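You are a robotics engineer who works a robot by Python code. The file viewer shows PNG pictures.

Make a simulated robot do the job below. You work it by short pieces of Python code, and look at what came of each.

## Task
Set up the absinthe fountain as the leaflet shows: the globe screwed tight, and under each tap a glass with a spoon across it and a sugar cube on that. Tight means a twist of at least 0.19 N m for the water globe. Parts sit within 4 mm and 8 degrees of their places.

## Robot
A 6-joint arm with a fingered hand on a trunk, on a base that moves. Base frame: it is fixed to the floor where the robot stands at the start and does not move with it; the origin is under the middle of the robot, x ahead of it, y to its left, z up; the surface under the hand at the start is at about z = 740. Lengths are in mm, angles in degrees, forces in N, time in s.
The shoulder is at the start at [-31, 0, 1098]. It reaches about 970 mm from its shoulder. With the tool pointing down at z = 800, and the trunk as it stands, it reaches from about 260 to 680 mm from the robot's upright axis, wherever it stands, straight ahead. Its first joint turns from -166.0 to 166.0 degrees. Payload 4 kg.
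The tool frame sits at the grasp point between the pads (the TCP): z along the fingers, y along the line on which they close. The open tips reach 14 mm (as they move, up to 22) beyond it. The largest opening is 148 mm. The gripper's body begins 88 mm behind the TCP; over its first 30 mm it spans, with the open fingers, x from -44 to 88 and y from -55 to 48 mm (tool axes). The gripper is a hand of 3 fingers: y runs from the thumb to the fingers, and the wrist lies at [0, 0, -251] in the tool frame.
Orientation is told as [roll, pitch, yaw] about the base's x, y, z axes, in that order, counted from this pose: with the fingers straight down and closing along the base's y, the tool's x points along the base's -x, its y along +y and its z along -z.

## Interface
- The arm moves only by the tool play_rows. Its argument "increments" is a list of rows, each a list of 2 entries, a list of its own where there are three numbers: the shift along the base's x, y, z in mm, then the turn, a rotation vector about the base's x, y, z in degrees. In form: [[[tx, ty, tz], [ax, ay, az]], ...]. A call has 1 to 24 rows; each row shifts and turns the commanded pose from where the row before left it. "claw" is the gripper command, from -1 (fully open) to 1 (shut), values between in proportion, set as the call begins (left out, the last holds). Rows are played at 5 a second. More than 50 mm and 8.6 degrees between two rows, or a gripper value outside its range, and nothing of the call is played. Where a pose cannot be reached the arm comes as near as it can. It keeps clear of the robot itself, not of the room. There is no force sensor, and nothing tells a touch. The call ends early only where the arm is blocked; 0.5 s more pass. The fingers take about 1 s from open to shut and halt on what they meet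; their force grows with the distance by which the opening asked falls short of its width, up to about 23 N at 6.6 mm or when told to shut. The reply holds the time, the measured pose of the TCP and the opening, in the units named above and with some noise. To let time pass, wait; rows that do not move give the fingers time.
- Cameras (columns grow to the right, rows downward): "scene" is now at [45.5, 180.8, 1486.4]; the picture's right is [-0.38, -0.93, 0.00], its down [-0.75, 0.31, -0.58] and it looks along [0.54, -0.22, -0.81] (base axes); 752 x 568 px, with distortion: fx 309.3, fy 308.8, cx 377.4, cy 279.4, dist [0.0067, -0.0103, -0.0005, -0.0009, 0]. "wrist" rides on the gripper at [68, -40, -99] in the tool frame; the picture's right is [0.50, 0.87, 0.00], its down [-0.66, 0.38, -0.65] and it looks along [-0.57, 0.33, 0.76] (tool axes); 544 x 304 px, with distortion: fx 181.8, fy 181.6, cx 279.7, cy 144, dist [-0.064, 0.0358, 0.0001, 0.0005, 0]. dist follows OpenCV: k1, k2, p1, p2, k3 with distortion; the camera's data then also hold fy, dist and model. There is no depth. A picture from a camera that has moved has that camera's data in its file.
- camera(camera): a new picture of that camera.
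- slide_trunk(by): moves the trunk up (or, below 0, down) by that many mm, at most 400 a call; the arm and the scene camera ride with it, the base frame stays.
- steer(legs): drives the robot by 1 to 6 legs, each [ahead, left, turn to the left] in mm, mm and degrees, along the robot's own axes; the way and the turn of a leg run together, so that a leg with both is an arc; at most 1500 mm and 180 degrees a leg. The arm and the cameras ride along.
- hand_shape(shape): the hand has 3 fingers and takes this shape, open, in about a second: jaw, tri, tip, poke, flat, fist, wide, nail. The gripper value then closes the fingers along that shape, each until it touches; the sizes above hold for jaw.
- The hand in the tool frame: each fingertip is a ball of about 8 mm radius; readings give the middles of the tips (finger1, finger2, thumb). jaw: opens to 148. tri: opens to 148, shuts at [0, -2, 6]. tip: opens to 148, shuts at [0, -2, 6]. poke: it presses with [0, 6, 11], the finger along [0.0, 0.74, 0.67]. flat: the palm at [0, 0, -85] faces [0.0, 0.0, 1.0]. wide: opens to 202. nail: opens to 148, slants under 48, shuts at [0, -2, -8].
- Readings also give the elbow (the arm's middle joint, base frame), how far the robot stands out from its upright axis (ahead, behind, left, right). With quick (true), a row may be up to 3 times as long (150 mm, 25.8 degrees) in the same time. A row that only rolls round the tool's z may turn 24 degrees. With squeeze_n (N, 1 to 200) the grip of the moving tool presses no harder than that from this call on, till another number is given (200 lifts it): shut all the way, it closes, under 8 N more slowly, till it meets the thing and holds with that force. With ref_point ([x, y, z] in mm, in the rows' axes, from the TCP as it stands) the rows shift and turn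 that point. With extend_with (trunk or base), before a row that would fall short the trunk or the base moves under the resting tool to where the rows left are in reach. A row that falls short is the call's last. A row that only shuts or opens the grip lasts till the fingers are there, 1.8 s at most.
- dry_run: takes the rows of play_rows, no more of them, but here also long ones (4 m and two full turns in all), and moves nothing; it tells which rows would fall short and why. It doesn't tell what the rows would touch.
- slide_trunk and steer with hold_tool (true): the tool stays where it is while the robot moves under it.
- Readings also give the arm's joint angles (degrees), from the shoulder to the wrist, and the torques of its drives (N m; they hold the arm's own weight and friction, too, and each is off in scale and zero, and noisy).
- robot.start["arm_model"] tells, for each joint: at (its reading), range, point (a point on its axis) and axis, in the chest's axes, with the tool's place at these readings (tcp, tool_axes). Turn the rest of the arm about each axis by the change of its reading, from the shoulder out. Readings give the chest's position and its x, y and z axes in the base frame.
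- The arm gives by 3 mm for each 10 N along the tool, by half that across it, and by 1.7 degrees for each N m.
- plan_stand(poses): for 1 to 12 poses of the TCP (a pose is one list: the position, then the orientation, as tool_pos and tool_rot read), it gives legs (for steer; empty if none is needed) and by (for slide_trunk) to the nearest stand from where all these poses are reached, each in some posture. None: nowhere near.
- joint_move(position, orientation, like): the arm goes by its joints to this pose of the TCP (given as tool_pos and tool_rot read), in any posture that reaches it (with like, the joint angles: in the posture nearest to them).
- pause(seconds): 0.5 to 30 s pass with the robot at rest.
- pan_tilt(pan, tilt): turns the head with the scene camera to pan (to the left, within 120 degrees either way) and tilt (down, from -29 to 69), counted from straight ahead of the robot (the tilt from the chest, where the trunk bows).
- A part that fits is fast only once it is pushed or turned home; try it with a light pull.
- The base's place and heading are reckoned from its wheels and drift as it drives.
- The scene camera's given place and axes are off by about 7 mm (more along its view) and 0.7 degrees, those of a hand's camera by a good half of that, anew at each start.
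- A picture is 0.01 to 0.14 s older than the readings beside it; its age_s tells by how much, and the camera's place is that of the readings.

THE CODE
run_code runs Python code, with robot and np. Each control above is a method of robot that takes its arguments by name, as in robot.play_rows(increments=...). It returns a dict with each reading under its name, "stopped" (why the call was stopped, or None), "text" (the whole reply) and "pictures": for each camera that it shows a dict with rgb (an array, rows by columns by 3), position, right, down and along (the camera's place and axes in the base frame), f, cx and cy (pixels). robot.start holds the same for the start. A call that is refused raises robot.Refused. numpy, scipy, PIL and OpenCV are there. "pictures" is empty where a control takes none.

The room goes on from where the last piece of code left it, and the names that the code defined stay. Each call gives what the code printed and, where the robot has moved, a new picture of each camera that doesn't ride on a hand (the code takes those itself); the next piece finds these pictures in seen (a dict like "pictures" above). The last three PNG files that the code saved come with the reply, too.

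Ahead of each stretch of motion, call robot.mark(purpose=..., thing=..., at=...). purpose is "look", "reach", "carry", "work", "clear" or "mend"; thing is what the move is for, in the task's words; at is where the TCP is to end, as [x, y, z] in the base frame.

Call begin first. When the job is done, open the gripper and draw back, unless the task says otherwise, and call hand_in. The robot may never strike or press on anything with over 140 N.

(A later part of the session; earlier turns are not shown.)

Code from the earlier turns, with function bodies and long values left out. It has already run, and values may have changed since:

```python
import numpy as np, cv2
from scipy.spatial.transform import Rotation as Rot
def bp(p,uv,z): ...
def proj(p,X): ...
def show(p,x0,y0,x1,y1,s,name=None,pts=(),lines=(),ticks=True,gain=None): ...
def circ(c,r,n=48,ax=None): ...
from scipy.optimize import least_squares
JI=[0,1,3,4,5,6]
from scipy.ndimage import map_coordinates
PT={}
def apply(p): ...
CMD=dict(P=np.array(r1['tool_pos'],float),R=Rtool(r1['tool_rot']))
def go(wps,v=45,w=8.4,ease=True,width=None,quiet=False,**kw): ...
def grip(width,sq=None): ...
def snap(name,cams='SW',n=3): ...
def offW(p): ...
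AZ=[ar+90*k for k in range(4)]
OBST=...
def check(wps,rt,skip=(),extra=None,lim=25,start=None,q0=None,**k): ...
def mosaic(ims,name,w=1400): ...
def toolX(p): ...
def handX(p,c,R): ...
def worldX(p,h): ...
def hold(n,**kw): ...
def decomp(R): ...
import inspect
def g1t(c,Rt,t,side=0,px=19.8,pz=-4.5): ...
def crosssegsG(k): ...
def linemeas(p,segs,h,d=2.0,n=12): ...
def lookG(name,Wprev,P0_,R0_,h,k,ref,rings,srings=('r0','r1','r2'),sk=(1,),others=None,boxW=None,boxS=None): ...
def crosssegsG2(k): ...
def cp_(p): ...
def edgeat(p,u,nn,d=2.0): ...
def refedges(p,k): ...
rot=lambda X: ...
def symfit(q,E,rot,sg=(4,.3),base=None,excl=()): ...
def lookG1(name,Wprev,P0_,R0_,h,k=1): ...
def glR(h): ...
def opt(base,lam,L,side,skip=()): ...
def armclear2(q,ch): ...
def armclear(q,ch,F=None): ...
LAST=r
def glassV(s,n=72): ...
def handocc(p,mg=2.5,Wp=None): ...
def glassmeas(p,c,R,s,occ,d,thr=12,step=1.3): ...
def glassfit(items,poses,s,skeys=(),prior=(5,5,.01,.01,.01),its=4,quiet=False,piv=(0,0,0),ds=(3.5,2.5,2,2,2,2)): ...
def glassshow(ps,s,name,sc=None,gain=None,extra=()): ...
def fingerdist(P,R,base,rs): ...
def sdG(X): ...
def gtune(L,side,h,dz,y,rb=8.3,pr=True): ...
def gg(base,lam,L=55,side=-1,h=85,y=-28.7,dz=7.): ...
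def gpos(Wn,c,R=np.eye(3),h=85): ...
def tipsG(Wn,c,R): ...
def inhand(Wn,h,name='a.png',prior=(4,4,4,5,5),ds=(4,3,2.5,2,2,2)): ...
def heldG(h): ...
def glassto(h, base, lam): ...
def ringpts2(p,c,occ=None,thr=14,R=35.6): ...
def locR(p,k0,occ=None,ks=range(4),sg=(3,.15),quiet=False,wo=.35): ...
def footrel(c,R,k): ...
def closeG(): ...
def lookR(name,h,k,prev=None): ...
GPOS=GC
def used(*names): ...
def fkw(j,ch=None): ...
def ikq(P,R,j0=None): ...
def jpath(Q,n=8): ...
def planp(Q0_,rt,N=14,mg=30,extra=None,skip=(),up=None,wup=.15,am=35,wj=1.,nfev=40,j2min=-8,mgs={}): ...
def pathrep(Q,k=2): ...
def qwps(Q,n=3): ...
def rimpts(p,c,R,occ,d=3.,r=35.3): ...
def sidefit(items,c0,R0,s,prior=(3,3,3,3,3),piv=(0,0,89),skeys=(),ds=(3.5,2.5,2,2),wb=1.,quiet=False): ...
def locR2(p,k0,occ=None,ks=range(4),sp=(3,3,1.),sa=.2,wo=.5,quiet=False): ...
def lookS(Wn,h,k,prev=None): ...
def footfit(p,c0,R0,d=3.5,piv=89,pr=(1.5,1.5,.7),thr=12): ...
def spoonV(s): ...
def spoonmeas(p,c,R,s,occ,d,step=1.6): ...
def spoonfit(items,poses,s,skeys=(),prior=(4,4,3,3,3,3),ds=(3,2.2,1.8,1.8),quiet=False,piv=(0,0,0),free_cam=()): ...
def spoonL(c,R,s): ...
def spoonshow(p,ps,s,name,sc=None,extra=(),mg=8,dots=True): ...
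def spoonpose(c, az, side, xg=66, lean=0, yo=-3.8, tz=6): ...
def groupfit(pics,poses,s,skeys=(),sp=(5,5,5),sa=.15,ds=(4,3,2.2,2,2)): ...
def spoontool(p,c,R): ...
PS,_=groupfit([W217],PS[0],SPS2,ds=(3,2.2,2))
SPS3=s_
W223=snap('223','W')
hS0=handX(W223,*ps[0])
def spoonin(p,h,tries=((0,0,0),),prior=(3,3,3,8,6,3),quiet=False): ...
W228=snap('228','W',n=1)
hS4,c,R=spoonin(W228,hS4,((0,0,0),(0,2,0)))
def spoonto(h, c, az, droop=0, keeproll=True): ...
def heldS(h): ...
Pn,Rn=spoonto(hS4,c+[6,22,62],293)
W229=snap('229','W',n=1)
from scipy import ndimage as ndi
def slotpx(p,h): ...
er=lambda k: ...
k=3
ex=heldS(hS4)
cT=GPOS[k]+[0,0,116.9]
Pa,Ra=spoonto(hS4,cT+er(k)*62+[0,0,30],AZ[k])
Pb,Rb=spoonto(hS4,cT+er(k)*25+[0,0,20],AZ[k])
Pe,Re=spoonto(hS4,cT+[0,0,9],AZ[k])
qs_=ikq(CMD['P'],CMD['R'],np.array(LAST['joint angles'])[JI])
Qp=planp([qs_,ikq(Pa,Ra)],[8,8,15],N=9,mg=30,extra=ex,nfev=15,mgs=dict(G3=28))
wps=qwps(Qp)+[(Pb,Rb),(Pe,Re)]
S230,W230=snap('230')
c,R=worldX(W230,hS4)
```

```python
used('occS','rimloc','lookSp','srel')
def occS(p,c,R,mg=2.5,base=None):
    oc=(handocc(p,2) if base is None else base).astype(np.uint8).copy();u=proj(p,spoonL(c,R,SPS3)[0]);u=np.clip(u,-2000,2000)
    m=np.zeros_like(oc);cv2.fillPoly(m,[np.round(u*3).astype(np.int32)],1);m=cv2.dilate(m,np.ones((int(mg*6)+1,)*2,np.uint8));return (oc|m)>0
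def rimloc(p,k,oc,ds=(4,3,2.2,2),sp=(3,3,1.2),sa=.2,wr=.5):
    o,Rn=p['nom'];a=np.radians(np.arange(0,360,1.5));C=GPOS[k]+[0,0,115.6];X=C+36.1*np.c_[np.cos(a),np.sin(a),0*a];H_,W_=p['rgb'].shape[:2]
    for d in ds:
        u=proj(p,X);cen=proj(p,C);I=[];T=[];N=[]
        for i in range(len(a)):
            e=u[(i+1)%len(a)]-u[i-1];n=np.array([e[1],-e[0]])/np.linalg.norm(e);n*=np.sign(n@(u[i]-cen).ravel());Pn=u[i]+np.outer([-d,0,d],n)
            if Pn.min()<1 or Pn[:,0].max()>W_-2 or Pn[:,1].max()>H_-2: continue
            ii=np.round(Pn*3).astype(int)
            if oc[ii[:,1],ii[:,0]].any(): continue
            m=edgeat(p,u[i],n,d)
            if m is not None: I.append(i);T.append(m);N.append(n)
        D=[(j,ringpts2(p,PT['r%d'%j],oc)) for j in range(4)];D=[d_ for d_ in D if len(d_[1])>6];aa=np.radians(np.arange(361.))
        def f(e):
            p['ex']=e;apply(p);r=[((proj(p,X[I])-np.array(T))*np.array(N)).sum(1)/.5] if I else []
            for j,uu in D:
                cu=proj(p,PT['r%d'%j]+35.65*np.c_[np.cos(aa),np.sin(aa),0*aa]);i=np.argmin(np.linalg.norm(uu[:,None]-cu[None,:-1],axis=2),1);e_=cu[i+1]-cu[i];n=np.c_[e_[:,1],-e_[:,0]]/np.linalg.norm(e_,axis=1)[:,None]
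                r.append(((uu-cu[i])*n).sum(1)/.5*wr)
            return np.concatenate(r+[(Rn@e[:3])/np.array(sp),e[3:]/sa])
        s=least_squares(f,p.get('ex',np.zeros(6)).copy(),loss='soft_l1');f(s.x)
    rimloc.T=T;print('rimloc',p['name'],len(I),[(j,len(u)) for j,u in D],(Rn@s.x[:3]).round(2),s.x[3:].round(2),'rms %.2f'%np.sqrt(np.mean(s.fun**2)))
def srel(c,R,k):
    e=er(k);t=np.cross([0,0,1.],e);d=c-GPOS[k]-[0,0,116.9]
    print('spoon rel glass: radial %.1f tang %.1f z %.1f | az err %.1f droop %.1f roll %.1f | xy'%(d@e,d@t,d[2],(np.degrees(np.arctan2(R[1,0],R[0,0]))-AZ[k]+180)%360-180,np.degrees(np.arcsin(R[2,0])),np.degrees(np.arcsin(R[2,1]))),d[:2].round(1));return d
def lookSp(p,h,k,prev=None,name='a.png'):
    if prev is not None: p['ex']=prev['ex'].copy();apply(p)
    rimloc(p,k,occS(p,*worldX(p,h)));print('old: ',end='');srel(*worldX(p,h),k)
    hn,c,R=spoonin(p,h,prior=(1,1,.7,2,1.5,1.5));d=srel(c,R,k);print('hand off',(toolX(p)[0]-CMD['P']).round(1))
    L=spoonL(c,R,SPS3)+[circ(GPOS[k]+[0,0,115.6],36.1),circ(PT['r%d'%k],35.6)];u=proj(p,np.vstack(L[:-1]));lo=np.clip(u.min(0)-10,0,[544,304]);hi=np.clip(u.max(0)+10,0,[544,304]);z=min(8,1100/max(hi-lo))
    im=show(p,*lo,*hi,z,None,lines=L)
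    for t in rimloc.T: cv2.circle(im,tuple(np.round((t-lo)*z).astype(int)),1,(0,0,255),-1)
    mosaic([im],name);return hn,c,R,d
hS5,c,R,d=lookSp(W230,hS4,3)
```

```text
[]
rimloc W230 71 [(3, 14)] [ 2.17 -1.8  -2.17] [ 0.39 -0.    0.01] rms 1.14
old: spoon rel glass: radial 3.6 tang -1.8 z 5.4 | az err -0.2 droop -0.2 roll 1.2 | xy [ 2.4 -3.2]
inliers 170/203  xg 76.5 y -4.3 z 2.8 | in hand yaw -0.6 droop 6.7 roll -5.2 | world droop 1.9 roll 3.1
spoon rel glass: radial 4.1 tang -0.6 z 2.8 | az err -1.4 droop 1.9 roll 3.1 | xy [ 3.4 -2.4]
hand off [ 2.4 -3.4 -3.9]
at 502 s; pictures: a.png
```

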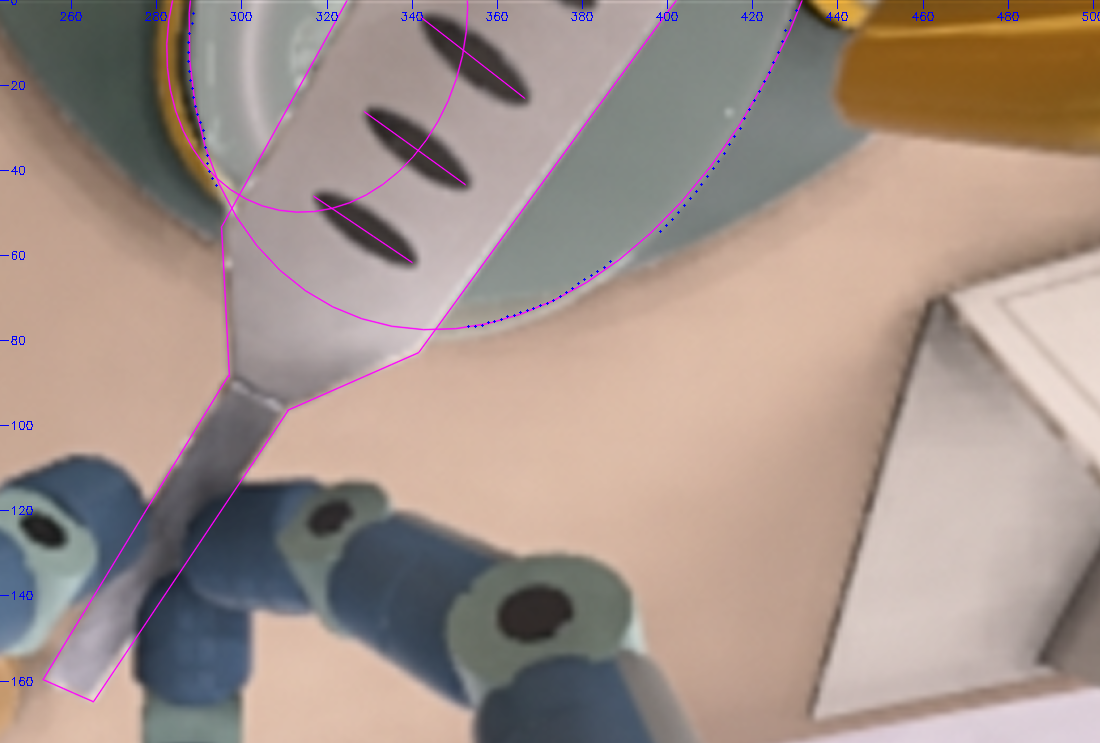

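```python
W230['ex']=np.zeros(6);apply(W230);locR2(W230,3,occS(W230,*worldX(W230,hS4)))
a=show(W230,270,0,450,100,8,None,gain=None)
b=show(W230,270,0,450,100,8,None,lines=[circ(GPOS[3]+[0,0,116.1],36.1),circ(GPOS[3]+[0,0,116.1],34.3)])
mosaic([a],'a.png');mosaic([b],'b.png')
ps,_=spoonfit([(S230,0,None)],[worldX(W230,hS4)],SPS3,prior=(3,3,.5,.3,.3,1),ds=(3,2.2,2));srel(*ps[0],3)
if 'ex' not in S230 or True: locR2(S230,3,None,sp=(2,2,1),sa=.15,wo=1)
ps,_=spoonfit([(S230,0,None)],[worldX(W230,hS4)],SPS3,prior=(3,3,.5,.3,.3,1),ds=(3,2.2,2));srel(*ps[0],3)
show(S230,385,225,485,305,10,'c.png',lines=spoonL(*ps[0],SPS3)+[circ(GPOS[k]+[0,0,116.1],36.1) for k in range(4)]+[circ(PT['r3'],35.6)])
```

```text
locR2 W230 [(3, 13)] [-0.85 -2.01 -0.04] [ 0.02 -0.02 -0.02] rms 0.32
 n [('S230', 0, 44, 25)] rms 1.21 sd [0.42 0.29 0.5  0.3  0.28 0.32]
spoon rel glass: radial 0.4 tang -1.9 z 7.5 | az err -0.4 droop 0.1 roll 1.4 | xy [-0.5 -1.9]
locR2 S230 [(0, 46), (1, 69), (2, 60), (3, 38)] [ 0.09 -0.47 -0.17] [-0.06  0.07 -0.02] rms 0.23
 n [('S230', 0, 43, 25)] rms 1.23 sd [0.42 0.31 0.5  0.3  0.28 0.34]
spoon rel glass: radial 0.3 tang -3.4 z 7.5 | az err -0.9 droop 0.0 roll 1.4 | xy [-1.2 -3.2]
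at 502 s; pictures: a.png, b.png, c.png
```

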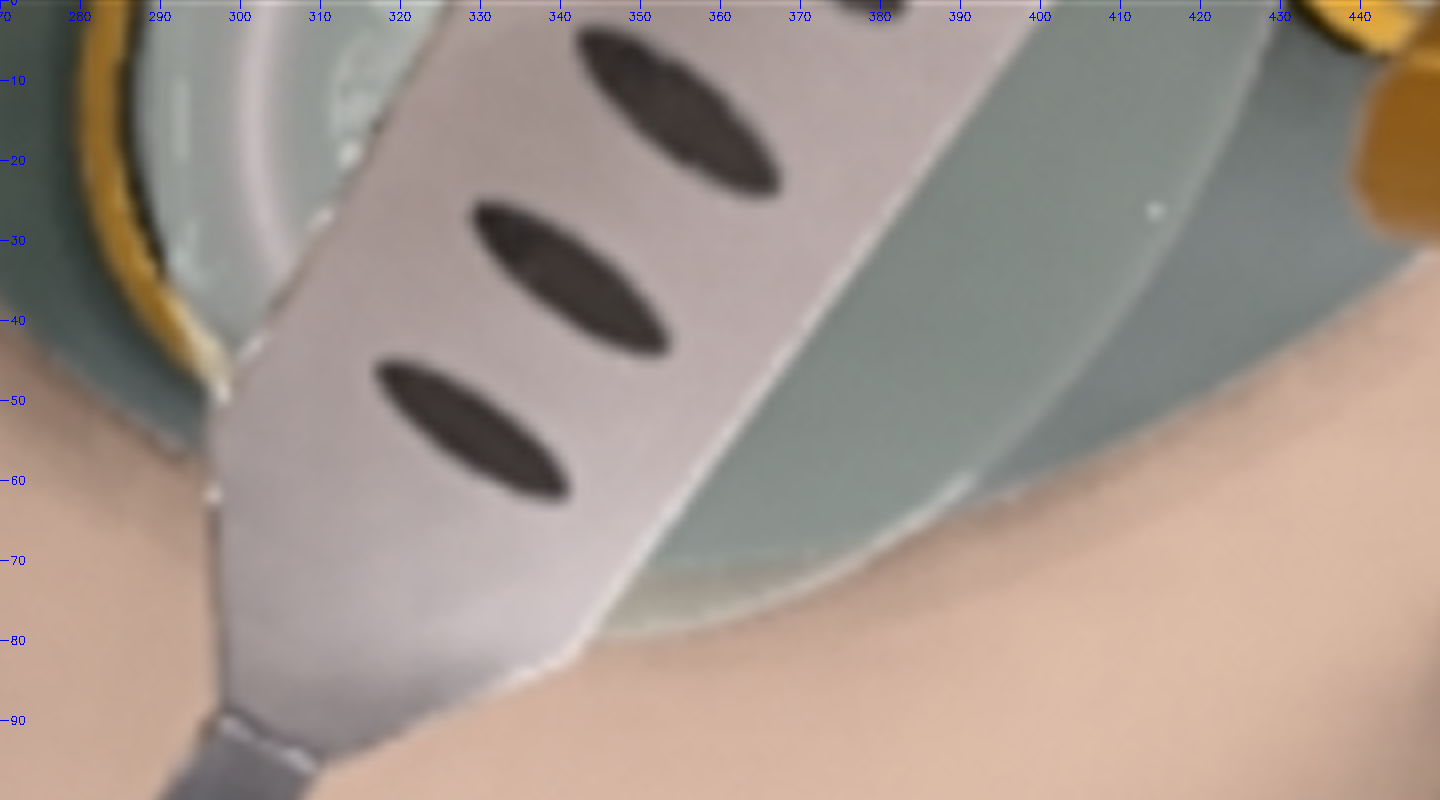

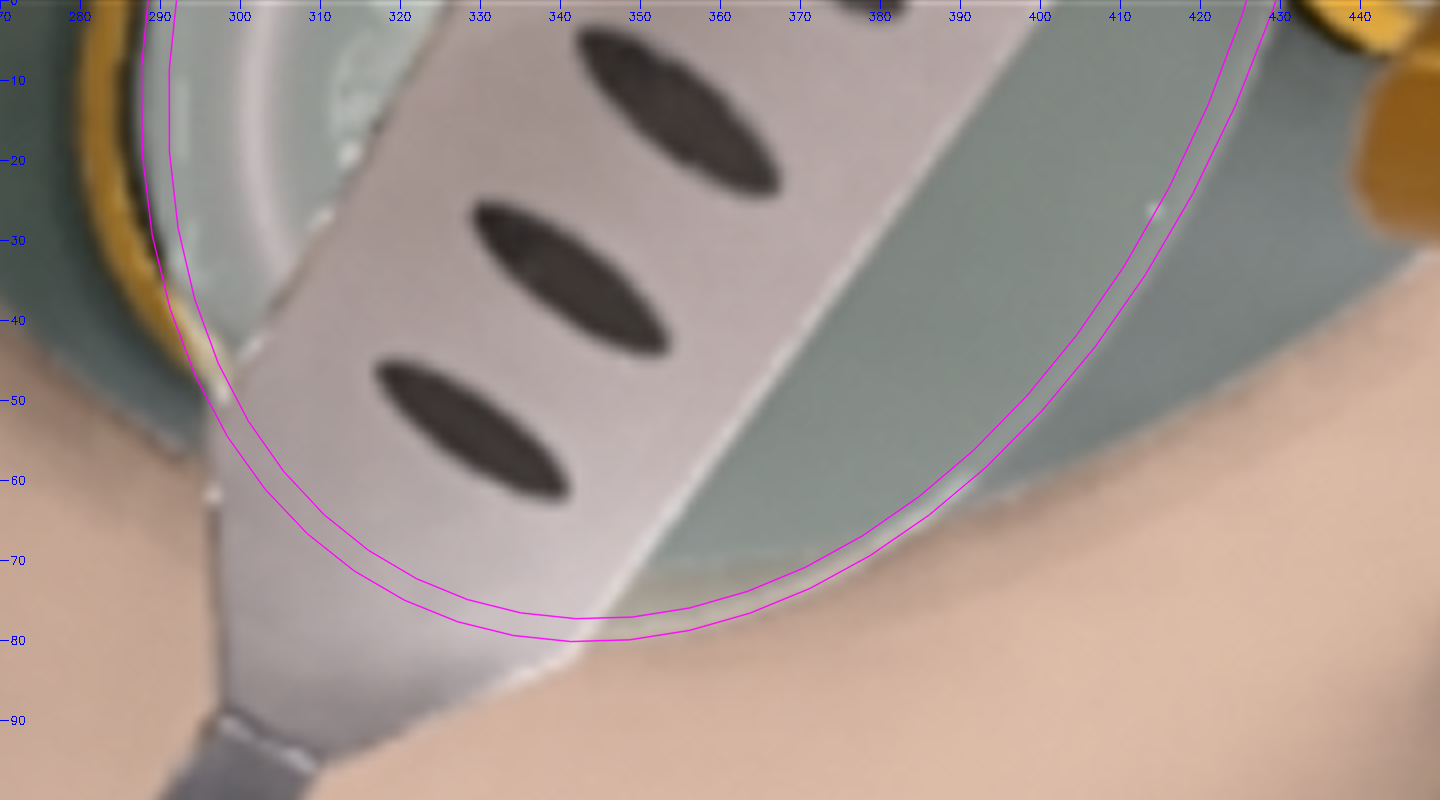

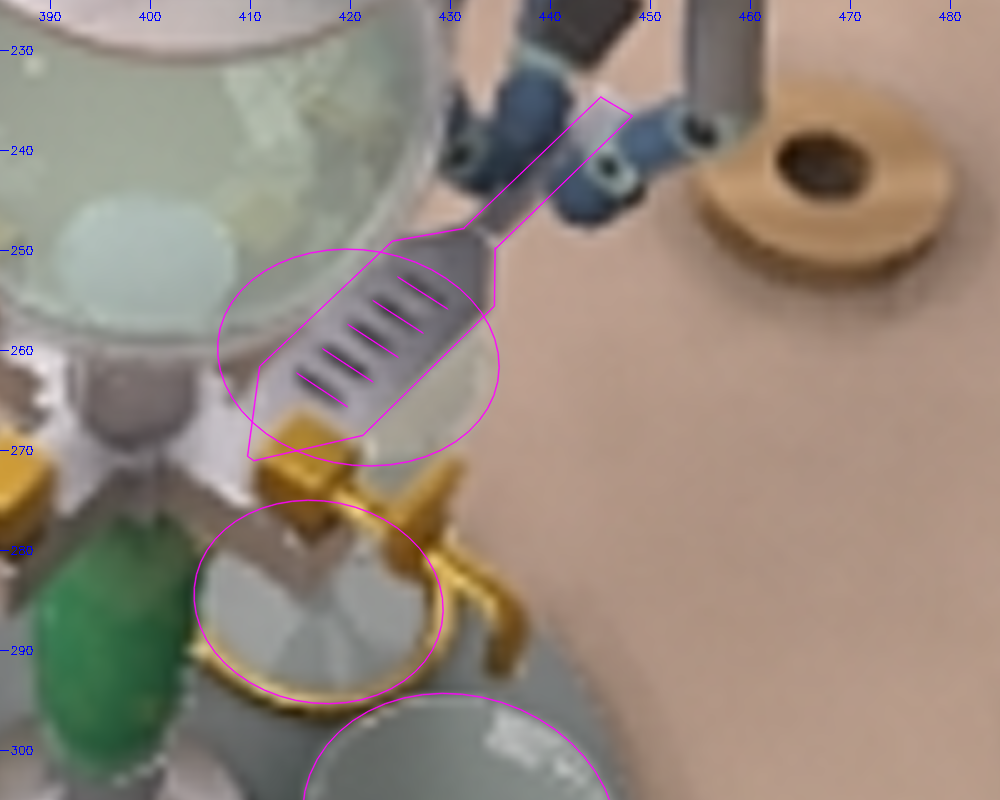

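```python
s_=inspect.getsource(rimloc)
s_=s_.replace("m=edgeat(p,u[i],n,d)","m=rimedge(p,u[i],n,d)")
def rimedge(p,u,n,d):
    s=np.linspace(-d,d,25);Pn=u+s[:,None]*n;a=p['rgb'][...,1:].astype(float).mean(2);v=map_coordinates(a,[Pn[:,1],Pn[:,0]],order=1);gr=-np.gradient(ndi.gaussian_filter1d(v,2),s);k=np.argmax(gr)
    if gr[k]<5 or gr[k]>45 or k<3 or k>21: return None
    w=np.clip(gr-gr[k]*.6,0,None);return u+n*(w@s/w.sum())
exec(s_)
hS5,c,R,d=lookSp(W230,hS4,3)
go([(CMD['P']+[0.0,2.6,-1.5],CMD['R']),(CMD['P']+[0.1,2.9,-6.2],CMD['R'])],v=3,ease=False)
W231=snap('231','W');print(slotpx(W231,hS4))
hS6,c,R,d=lookSp(W231,hS4,3,W230,'b.png')
```

```text
rimloc W230 76 [(3, 13)] [-0.51 -1.95 -1.34] [ 0.09 -0.03 -0.02] rms 0.52
old: spoon rel glass: radial 1.8 tang -3.0 z 6.2 | az err -0.2 droop 0.0 roll 1.3 | xy [ 0.3 -3.5]
inliers 168/201  xg 76.5 y -4.3 z 2.8 | in hand yaw -0.6 droop 6.7 roll -5.1 | world droop 2.2 roll 3.2
spoon rel glass: radial 2.3 tang -1.8 z 3.7 | az err -1.4 droop 2.2 roll 3.2 | xy [ 1.3 -2.6]
hand off [ 0.2 -3.7 -2.7]
t 502.9 pos [780.8, -133.3, 879.2] rot [-1.9, 4.6, -28.4] err [-0.7 -1.8 -0.4] [-0.04  0.09 -0.  ] w 11.0  
  tips [[7.1, 4.5, 3.2], [-4.0, 5.1, 3.2], [0.3, -14.5, 5.8]] q [17.6, 38.9, 0.0, 83.0, 5.7, 54.3, -46.9] tau [1.4, -20.8, -0.57, -5.57, 0.05, 0.17, -0.07]
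[[0.38, 1.3], [0.34, 0.96]]
rimloc W231 75 [(3, 14)] [ 0.14 -2.93 -0.72] [0.04 0.15 0.1 ] rms 0.55
old: spoon rel glass: radial 0.9 tang -1.0 z 2.1 | az err -0.1 droop -0.2 roll 1.5 | xy [ 0.4 -1.3]
inliers 172/202  xg 76.5 y -4.6 z 2.8 | in hand yaw -0.5 droop 4.1 roll -4.4 | world droop -0.6 roll 2.6
spoon rel glass: radial 1.4 tang 0.2 z 3.1 | az err -1.6 droop -0.6 roll 2.6 | xy [ 1.3 -0.4]
hand off [ 0.2 -4.3 -0.9]
at 503 s; pictures: scene, a.png, b.png
```

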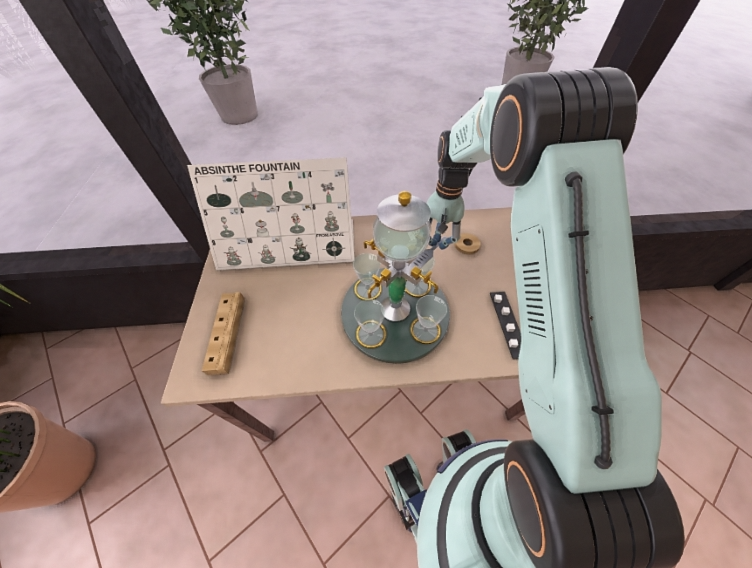

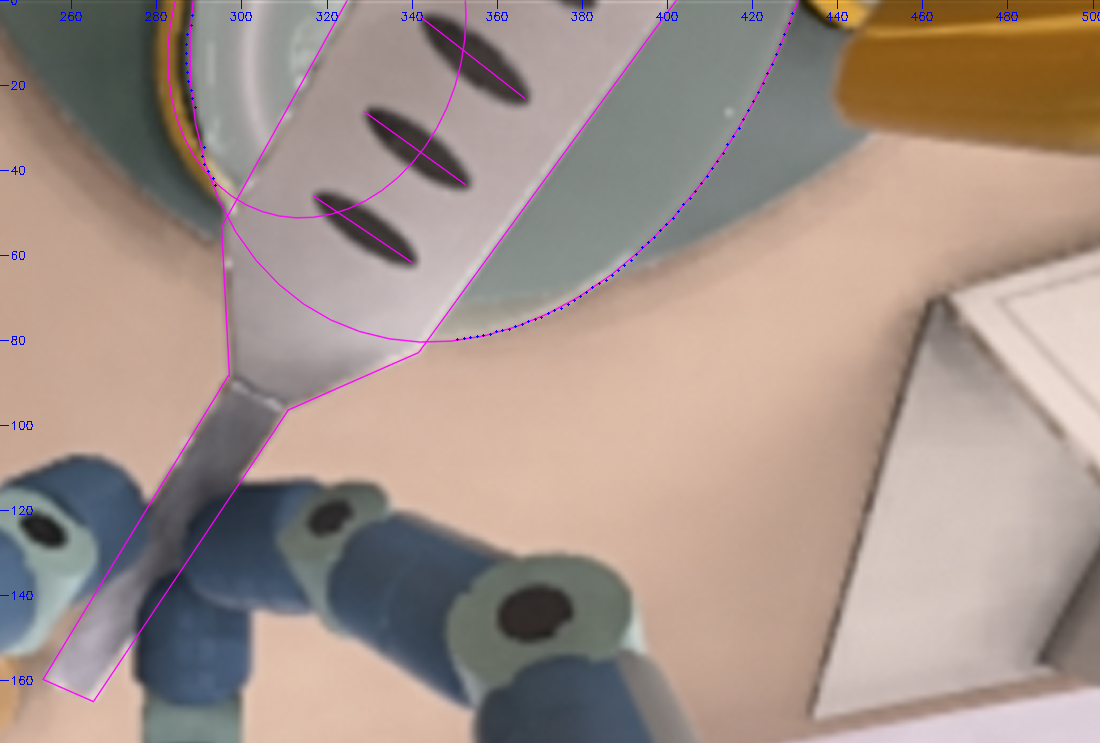

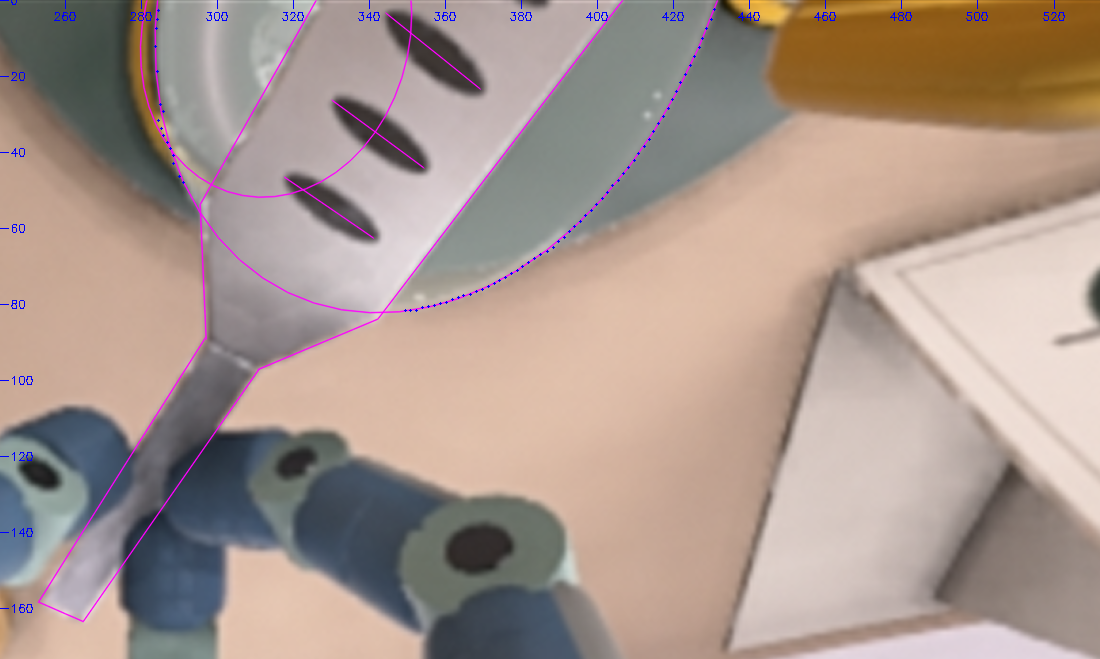

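```python
robot.mark(purpose='clear',thing='spoon',at=(CMD['P']+er(3)*15+[0,0,35]).round(0).tolist())
grip(28,200)
S232,W232=snap('232')
def restfit(p,k,c0=None,prev=None,name='a.png'):
    R0=Rot.from_euler('z',AZ[k],degrees=True).as_matrix();c0=GPOS[k]+[0,0,116.9] if c0 is None else np.r_[c0[:2],GPOS[k][2]+116.9]
    if prev is not None: p['ex']=prev['ex'].copy();apply(p)
    rimloc(p,k,occS(p,c0,R0,4))
    ps,_=spoonfit([(p,0,handocc(p,2))],[(c0,R0)],SPS3,prior=(3,3,.4,.2,.2,3),ds=(6,4,3,2.2,2));c,R=ps[0];srel(c,R,k)
    L=spoonL(c,R,SPS3)+[circ(GPOS[k]+[0,0,115.6],36.1),circ(PT['r%d'%k],35.6)];u=proj(p,np.vstack(L[:-1]));lo=np.clip(u.min(0)-10,0,[544,304]);hi=np.clip(u.max(0)+10,0,[544,304])
    show(p,*lo,*hi,min(8,1000/max(hi-lo)),name,lines=L);return c,R
SPF={};SPF[3]=restfit(W232,3,c,W231)
```

```text
t 504.1 pos [780.7, -133.4, 879.3] rot [-1.9, 4.6, -28.4] err [-0.8 -1.9 -0.3] [-0.04  0.09 -0.  ] w 27.9  
  tips [[18.1, 10.3, 5.0], [-17.9, 11.7, 6.3], [0.1, -23.3, 5.9]] q [17.6, 38.9, 0.0, 83.0, 5.8, 54.3, -46.9] tau [1.52, -20.46, -0.11, -6.03, 0.02, 0.12, -0.08]
rimloc W232 73 [(3, 14)] [-0.36 -2.92 -1.09] [-0.02  0.18  0.11] rms 0.45
 n [('W232', 0, 238, 14)] rms 1.72 sd [0.06 0.1  0.33 0.43 0.23 0.09]
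spoon rel glass: radial 1.2 tang 2.0 z -0.1 | az err -3.7 droop 0.6 roll -3.8 | xy [1.9 1.2]
at 504 s; pictures: scene, a.png
```

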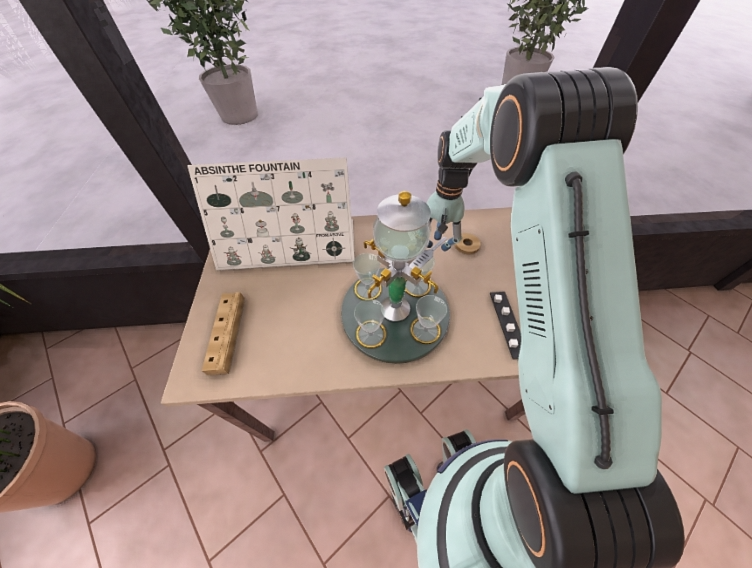

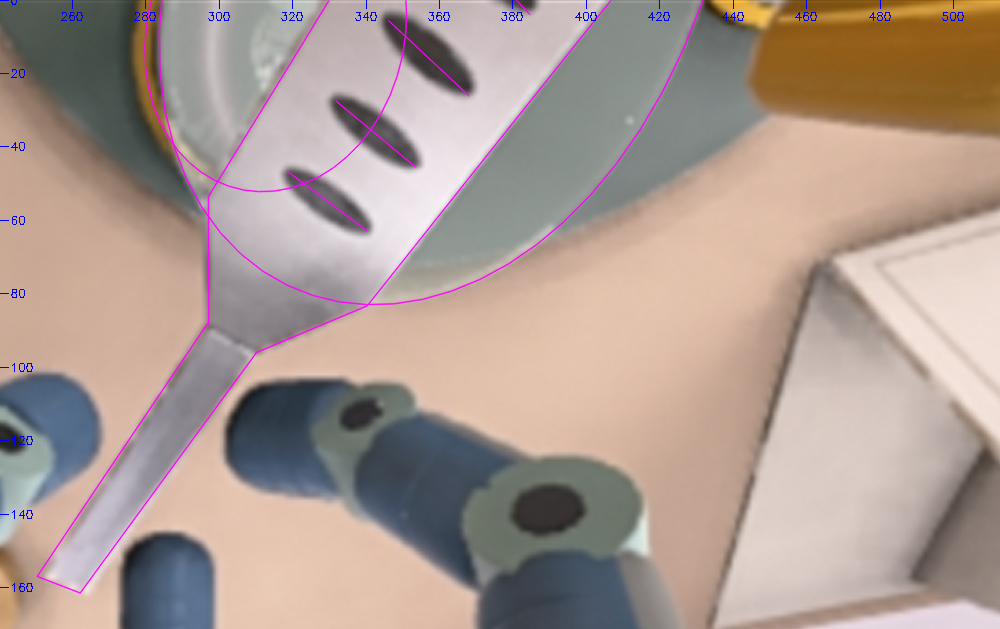

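```python
SPS4=dict(SPS3,th=0.,zh=0.)
def restfit(p,k,c0=None,prev=None,name='a.png',zt=119.3):
    R0=Rot.from_euler('z',AZ[k],degrees=True).as_matrix();c0=GPOS[k]+[0,0,zt] if c0 is None else np.r_[c0[:2],GPOS[k][2]+zt]
    if prev is not None: p['ex']=prev['ex'].copy();apply(p)
    rimloc(p,k,occS(p,c0,R0,4))
    ps,_=spoonfit([(p,0,handocc(p,2))],[(c0,R0)],SPS3,prior=(3,3,1.5,.5,.5,3),ds=(6,4,3,2.2,2));c,R=ps[0];srel(c,R,k)
    L=spoonL(c,R,SPS3)+[circ(GPOS[k]+[0,0,115.6],36.1),circ(PT['r%d'%k],35.6)];u=proj(p,np.vstack(L[:-1]));lo=np.clip(u.min(0)-10,0,[544,304]);hi=np.clip(u.max(0)+10,0,[544,304])
    show(p,*lo,*hi,min(8,1000/max(hi-lo)),name,lines=L);return c,R
SPF[3]=restfit(W232,3,c,W231);print(SPS3)
locR2(S232,3,None,sp=(2,2,1),sa=.15,wo=1)
ps,_=spoonfit([(S232,0,None)],[SPF[3]],SPS3,prior=(3,3,.1,.1,.1,2),ds=(2.6,2.2,2));srel(*ps[0],3)
show(S232,385,225,485,305,10,'c.png',lines=spoonL(*SPF[3],SPS3)+[circ(GPOS[k]+[0,0,116.1],36.1) for k in range(4)]+[circ(PT['r3'],35.6)])
```

```text
rimloc W232 71 [(3, 14)] [-0.37 -2.92 -1.08] [-0.02  0.18  0.11] rms 0.45
 n [('W232', 0, 238, 14)] rms 1.34 sd [0.05 0.12 0.43 0.52 0.27 0.1 ]
spoon rel glass: radial 1.2 tang 1.8 z 0.6 | az err -3.6 droop 0.3 roll -4.7 | xy [1.9 1.1]
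{'xt': -50.5, 'wt': 1.0, 'x1': -26.0, 'x2': np.float64(30.303975239751082), 'wb': np.float64(16.312525818583477), 'xn': np.float64(46.495257100903466), 'wn': 5.0, 'wh': np.float64(5.153775720796163), 'xe': np.float64(109.97178560025593), 'th': np.float64(-0.844819270916572), 'ps': np.float64(10.69463525798512), 'ls': 8.0, 'rise': 0.0, 'zh': np.float64(-0.19760216252569446)}
locR2 S232 [(0, 46), (1, 68), (2, 63), (3, 37)] [ 0.07 -0.36 -0.16] [-0.06  0.08 -0.03] rms 0.22
 n [('S232', 0, 42, 25)] rms 1.49 sd [0.21 0.29 0.1  0.1  0.1  0.39]
spoon rel glass: radial 2.5 tang 0.5 z 0.7 | az err -2.6 droop 0.2 roll -4.7 | xy [ 2.4 -0.7]
at 504 s; pictures: a.png, c.png
```

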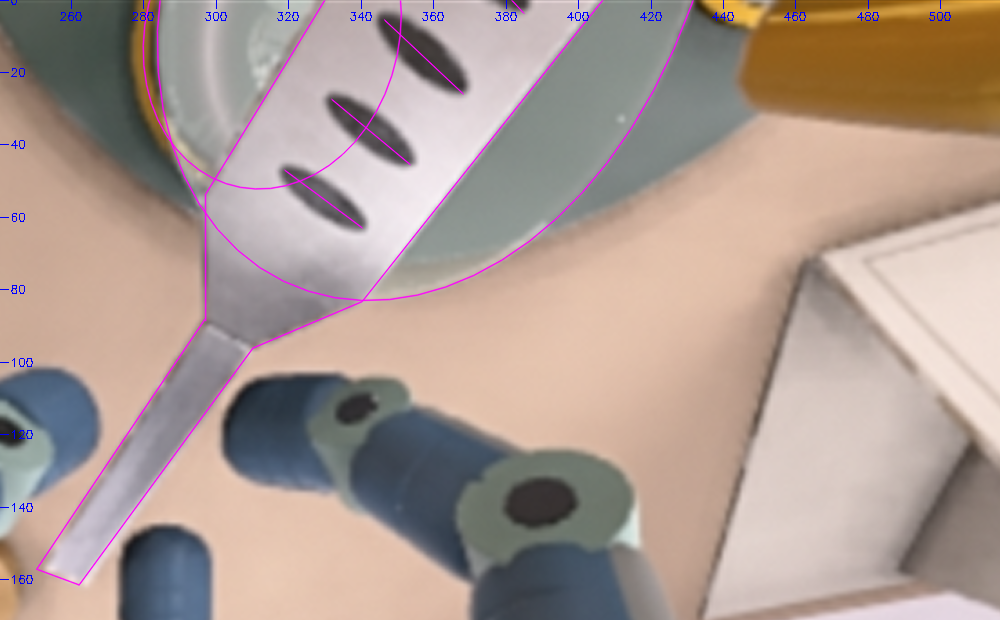

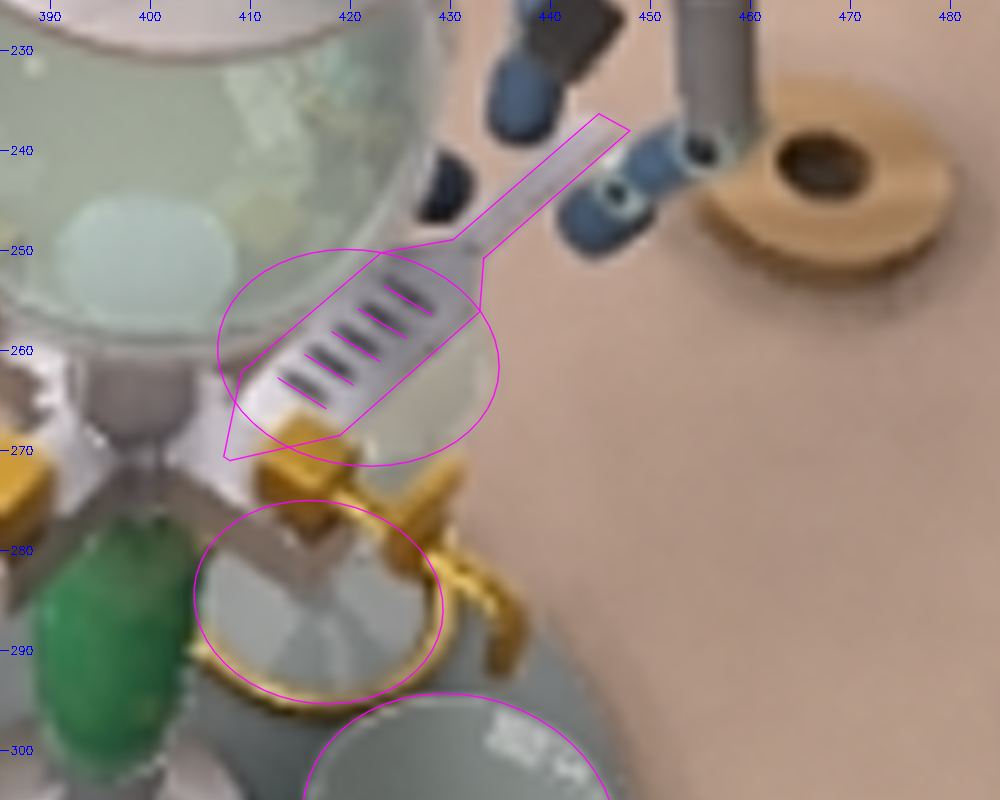

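```python
show(W232,240,0,420,175,7,'a.png')
def slots(p,c,R,oc=None):
    g=p['rgb'].astype(float).mean(2);out={}
    for k in range(-2,3):
        cc=np.array([k*SPS3['ps'],0.])
        for it in range(3):
            a,b=np.meshgrid(np.linspace(-5,5,41),np.linspace(-11,11,67));L=np.c_[a.ravel()+cc[0],b.ravel()+cc[1],0*a.ravel()];u=proj(p,c+L@R.T)
            v=map_coordinates(g,[u[:,1],u[:,0]],order=1,mode='nearest');hi=np.percentile(v,72);lo=np.percentile(v,8);w=np.clip((hi-v)/(hi-lo+1e-6)*3-1,0,1)
            cc=w@L[:,:2]/w.sum()
        uu=u[w>.5]
        if hi-lo<18 or uu.min()<.5 or (oc is not None and oc[np.round(uu[:,1]*3).astype(int).clip(0,oc.shape[0]-1),np.round(uu[:,0]*3).astype(int).clip(0,oc.shape[1]-1)].any()): continue
        C=np.cov(L[:,:2].T,aweights=w);out[k]=(cc,2*np.sqrt(C[1,1]),2*np.sqrt(C[0,0]),np.degrees(C[0,1]/C[1,1]))
    return out
for p,(c_,R_) in ((W223,worldX(W223,hS0)),(W232,(GPOS[3]+[1.3,0,119.3],Rot.from_euler('z',AZ[3],degrees=True).as_matrix()))):
    print({k:np.round(np.r_[v[0],v[1:]],2).tolist() for k,v in slots(p,c_,R_).items()})
    for uv in ([(297.5,89),(310,96),(251,157),(262,161.5),(297,54),(341,83)] if p is W232 else [(291.5,90),(305,97.5),(249.5,151.5),(260.5,156),(290,55),(338,85)]): print(((bp(p,np.array(uv),c_[2])-c_)@R_).round(1)[:2],end=' ')
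    print()
```

```text
{0: [0.06, 0.15, 8.3, 2.14, 0.01], 1: [10.78, 0.09, 8.29, 2.15, 0.02], 2: [21.53, 0.2, 8.2, 2.06, 0.09]}
[46.4 -5. ] [46.4  4.7] [108.5  -5.2] [108.7   4.6] [ 30.  -16.3] [29.9 16.2] 
{0: [0.19, -0.21, 8.1, 2.11, 2.11], 1: [10.69, -0.73, 8.15, 2.15, 2.26], 2: [21.25, -1.15, 8.14, 2.16, 2.27]}
[45.9 -6.6] [46.1  2.4] [108.  -10.8] [108.3  -1.3] [ 29.3 -16.9] [30.6 14.3]
at 504 s; pictures: a.png
```

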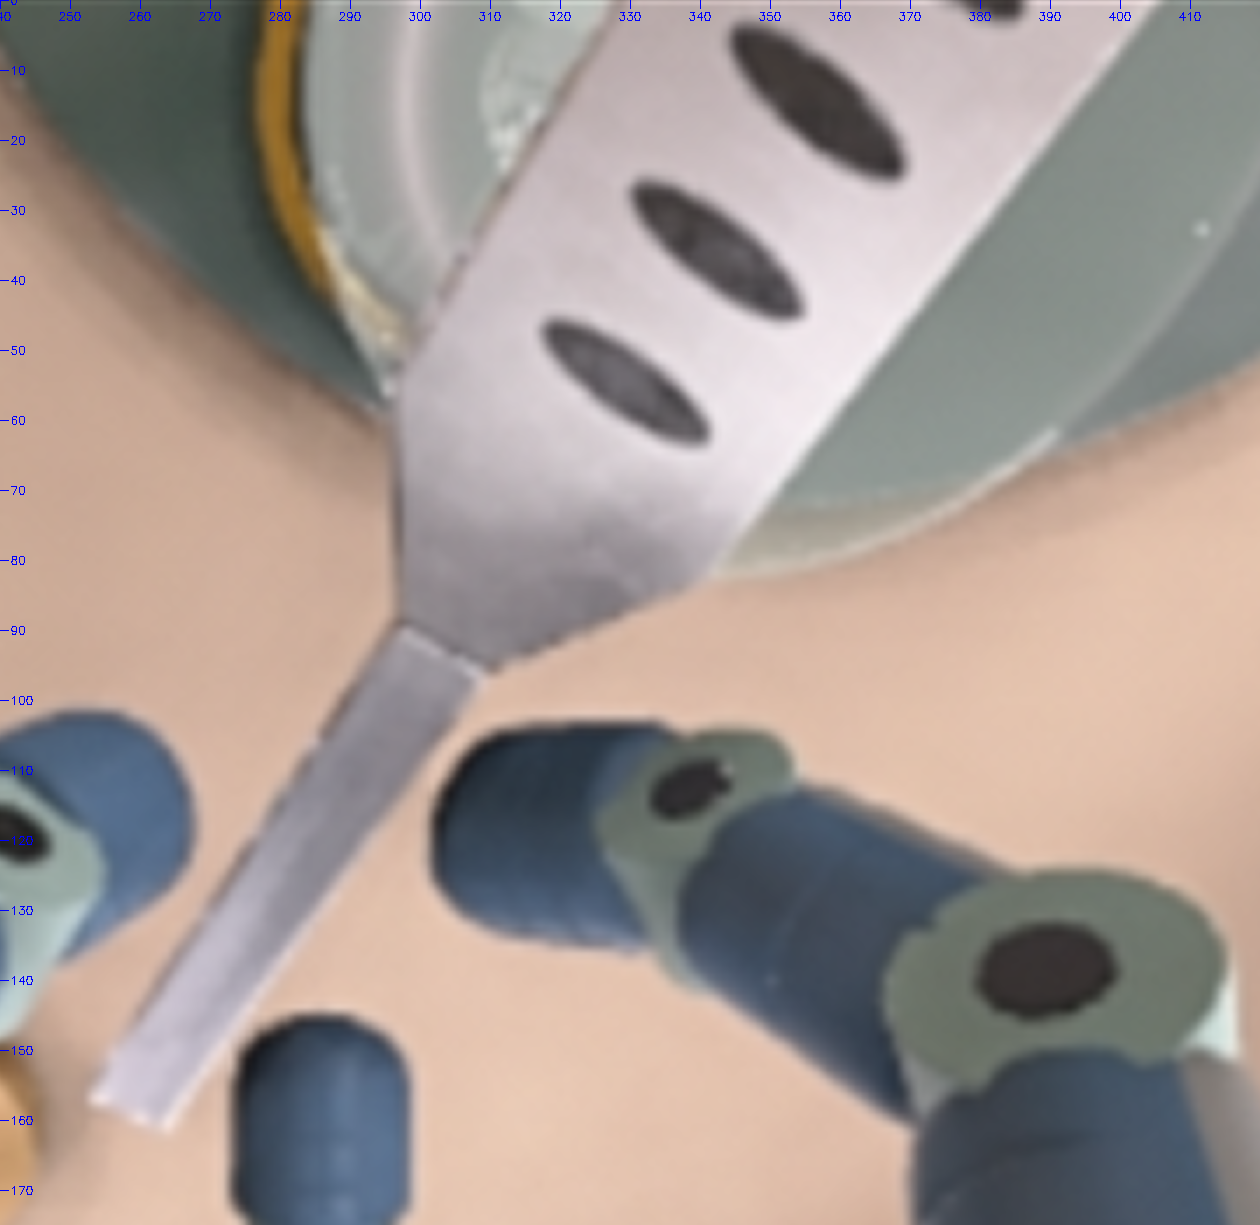

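```python
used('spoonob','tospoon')
def spoonob(c,az):
    R=Rot.from_euler('z',az,degrees=True).as_matrix();c=np.array(c,float)
    def f(X):
        L=(X-c)@R;d1=np.linalg.norm(np.maximum(np.abs(L-[-2,0,0])-[48,16,1.5],0),axis=1);d2=np.linalg.norm(np.maximum(np.abs(L-[78,0,0])-[32,5,1.5],0),axis=1);return np.minimum(d1,d2)
    return f
OBST['S3']=spoonob(GPOS[3]+[0,0,117.5],AZ[3]-2.5)
SPW=[(c_+[0,0,0],R_) for c_,R_ in PS[0]];print([c_.round(1) for c_,_ in SPW])
def pickpose(c,az,side): return spoonpose(c,az,side,xg=73.8,lean=-4,yo=-7.7,tz=4.9)
Pg,Rg=pickpose(SPW[1][0],288.8,-1)
Pu=CMD['P']+[0,0,28]+er(3)*6
qs_=ikq(Pu,CMD['R'],np.array(LAST['joint angles'])[JI]);qe=ikq(Pg+[-1.5,1,30],Rg)
Qp=planp([qs_,qe],26,N=9,mg=30,nfev=15);pathrep(Qp,2)
wps=[(Pu,CMD['R'])]+qwps(Qp)
q=check(wps,24,lim=30,v=40,w=7)
```

```text
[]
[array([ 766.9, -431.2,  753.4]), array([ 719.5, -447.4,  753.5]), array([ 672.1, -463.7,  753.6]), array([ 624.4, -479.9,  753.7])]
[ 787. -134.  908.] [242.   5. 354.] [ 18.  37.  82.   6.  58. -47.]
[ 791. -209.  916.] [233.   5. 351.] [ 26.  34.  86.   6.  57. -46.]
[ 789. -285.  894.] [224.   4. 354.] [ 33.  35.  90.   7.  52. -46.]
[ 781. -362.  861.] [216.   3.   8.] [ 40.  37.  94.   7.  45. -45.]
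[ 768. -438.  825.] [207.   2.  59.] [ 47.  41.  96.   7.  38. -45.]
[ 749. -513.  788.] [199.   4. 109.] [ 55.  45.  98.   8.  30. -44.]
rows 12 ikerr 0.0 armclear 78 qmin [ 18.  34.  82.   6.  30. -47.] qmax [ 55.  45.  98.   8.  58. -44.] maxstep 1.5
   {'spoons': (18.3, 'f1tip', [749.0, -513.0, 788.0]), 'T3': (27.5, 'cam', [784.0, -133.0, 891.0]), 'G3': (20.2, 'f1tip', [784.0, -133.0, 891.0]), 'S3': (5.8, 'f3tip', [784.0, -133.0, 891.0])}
at 504 s; pictures: none, as the robot has not moved
```

```python
def findspoon(p,c,R,show_=None):
    ps,_=spoonfit([(p,0,handocc(p,2))],[(c,R)],SPS3,prior=(4,4,1.2,.3,.3,1.),ds=(6,5,4,3,2.2,2),piv=(70,0,0));print(spoonfit.x.round(2));k,g=spoontool(p,*ps[0])
    if show_:
        L=spoonL(*ps[0],SPS3);u=proj(p,np.vstack(L));lo=np.clip(u.min(0)-25,0,[544,304]);hi=np.clip(u.max(0)+25,0,[544,304]);show(p,*lo,*hi,min(6,1000/max(hi-lo)),show_,lines=L)
    return ps[0],k,g
go([(Pu,CMD['R'])],v=15)
robot.mark(purpose='reach',thing='spoon',at=Pg.round(0).tolist())
go(wps[1:],v=40,w=7,width=33)
W233=snap('233','W')
(c,R),_,_=findspoon(W233,*SPW[1],'a.png');print(c.round(1),offW(W233))
print({k:np.round(np.r_[v[0],v[1:]],2).tolist() for k,v in slots(W233,c,R).items()})
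```

```text
t 504.9 pos [786.4, -134.5, 909.6] rot [-1.9, 4.5, -28.4] err [-0.5 -0.3  2. ] [-0.08  0.   -0.  ] w 28.6  
  tips [[17.8, 10.4, 5.9], [-19.0, 11.0, 6.2], [0.0, -22.2, 6.0]] q [18.1, 37.0, 0.0, 81.2, 5.5, 58.0, -46.9] tau [1.78, -20.17, -0.36, -6.05, -0.04, 0.23, -0.04]
t 507.9 pos [749.1, -513.8, 788.7] rot [0.1, -3.8, -71.5] err [ 0.1 -0.4  0.3] [ 0.21 -0.03 -0.27] w 33.9  
  tips [[21.1, 12.6, 6.0], [-20.8, 12.4, 5.8], [0.0, -23.9, 5.8]] q [54.6, 45.1, 0.0, 97.4, 8.3, 30.1, -44.1] tau [2.4, -20.05, -0.1, -4.43, -0.09, 0.01, 0.0]
 n [('W233', 0, 187, 13)] rms 0.57 sd [0.07 0.07 0.23 0.28 0.21 0.08]
[ 0.21 -0.83 -0.49 -0.02 -0.16  0.08]
grip at x=73.4 of spoon; handle at tool y -8.4 z 34.1; yaw -0.3 pitch(blade down+) -3.8 roll 0.2
[ 718.6 -447.9  752.8] [ 0.52  0.99 -1.33]
{0: [0.04, 0.01, 8.24, 2.22, 0.05], 1: [10.77, 0.15, 8.35, 2.06, 0.05], 2: [21.49, 0.19, 7.86, 1.87, -0.23]}
at 508 s; pictures: scene, a.png
```

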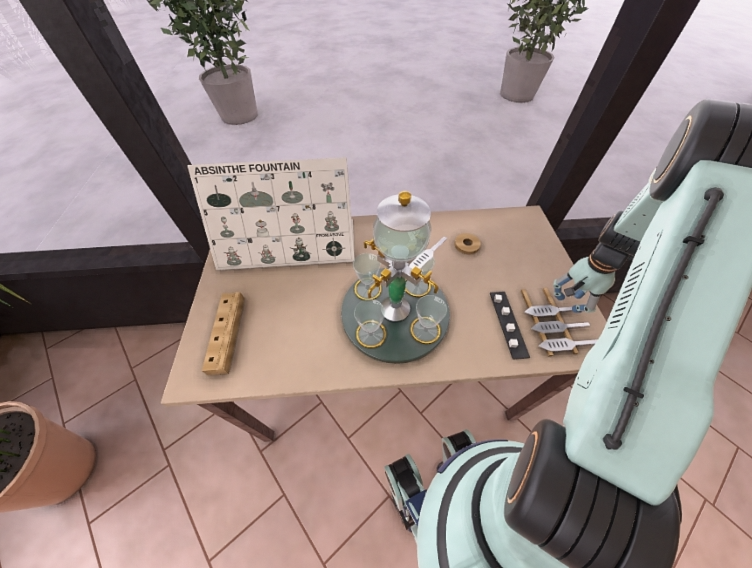

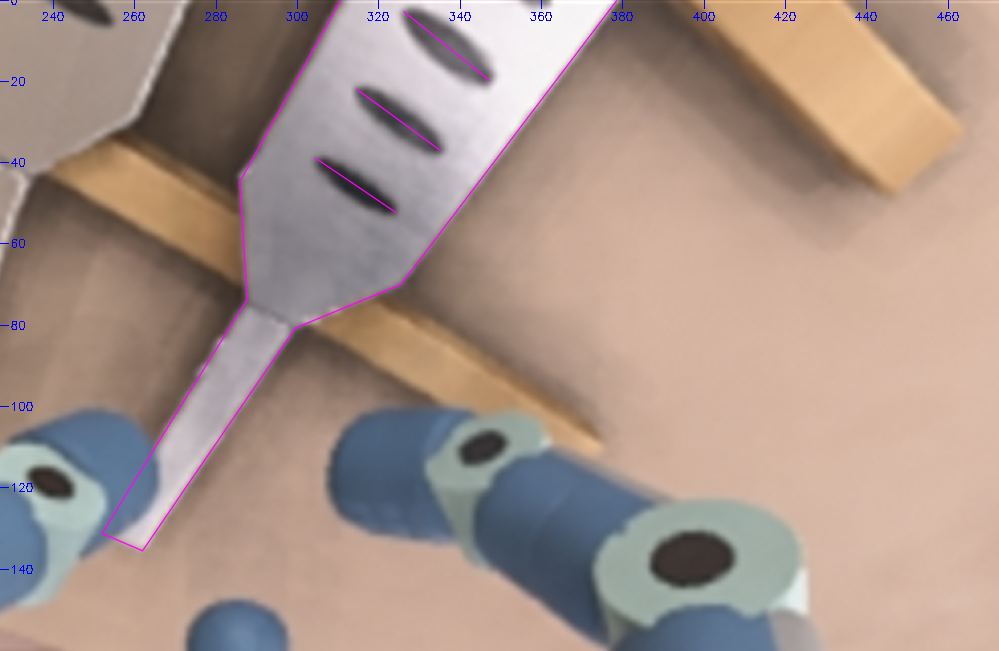

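```python
def downto(p,c,R,side):
    Pg,Rg=pickpose(c,np.degrees(np.arctan2(R[1,0],R[0,0])),side);Pc=Pg-offW(p)+[0,0,-.4]
    go([(Pc+[0,0,12],Rg),(Pc,Rg)],v=12)
def pinch(sq=18):
    hold(1,claw=1,squeeze_n=7.5);hold(1,quiet=True);hold(2,squeeze_n=sq)
downto(W233,c,R,-1)
W234=snap('234','W')
(c,R),k_,g=findspoon(W234,c,R,'a.png');hS0=handX(W234,c,R)
if abs(g[2]-4.9)<1.0 and abs(g[1]+7.7)<1.5:
    pinch(18)
    W235=snap('235','W');hS1,c,R=spoonin(W235,hS0,((4,0,0),(4,2,0),(4,-3,0)))
    show(W235,200,0,440,185,5,'b.png',lines=spoonL(c,R,SPS3))
```

```text
t 509.2 pos [749.7, -517.3, 758.3] rot [0.1, -3.9, -71.3] err [ 0.6 -1.4 -0.4] [ 0.12 -0.06 -0.17] w 33.9  
  tips [[20.2, 13.1, 4.6], [-20.8, 12.4, 5.8], [0.0, -23.9, 5.8]] q [54.6, 48.7, 0.0, 96.2, 9.0, 27.8, -44.9] tau [3.18, -19.66, -0.31, -3.87, 0.02, 0.07, -0.13]
 n [('W234', 0, 272, 14)] rms 0.40 sd [0.05 0.06 0.14 0.27 0.14 0.06]
[ 0.32 -0.12  0.13 -0.11  0.21  0.06]
grip at x=74.8 of spoon; handle at tool y -6.9 z 4.7; yaw -0.3 pitch(blade down+) -3.9 roll 0.3
t 510.5 pos [749.6, -517.3, 758.0] rot [0.1, -3.9, -71.3] err [ 0.5 -1.4 -0.7] [ 0.12 -0.06 -0.17] w 11.6  
  tips [[11.4, 6.6, 6.2], [-8.4, 6.3, 6.1], [0.3, -16.6, 6.0]] q [54.6, 48.7, 0.0, 96.2, 8.9, 27.7, -44.8] tau [3.18, -19.75, -0.31, -4.37, 0.01, 0.0, -0.02]
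t 511.7 pos [749.6, -517.2, 757.9] rot [0.1, -3.9, -71.3] err [ 0.5 -1.3 -0.8] [ 0.12 -0.06 -0.17] w 11.0  
  tips [[5.8, 5.1, 3.6], [-6.8, 3.4, 4.3], [-0.1, -16.7, 6.0]] q [54.6, 48.7, 0.0, 96.2, 8.9, 27.7, -44.8] tau [2.91, -20.43, -0.35, -4.52, -0.05, 0.01, -0.08]
inliers 215/237  xg 75.1 y -4.7 z 2.5 | in hand yaw 1.0 droop -3.5 roll -6.1 | world droop 0.4 roll 6.2
at 512 s; pictures: scene, a.png, b.png
```

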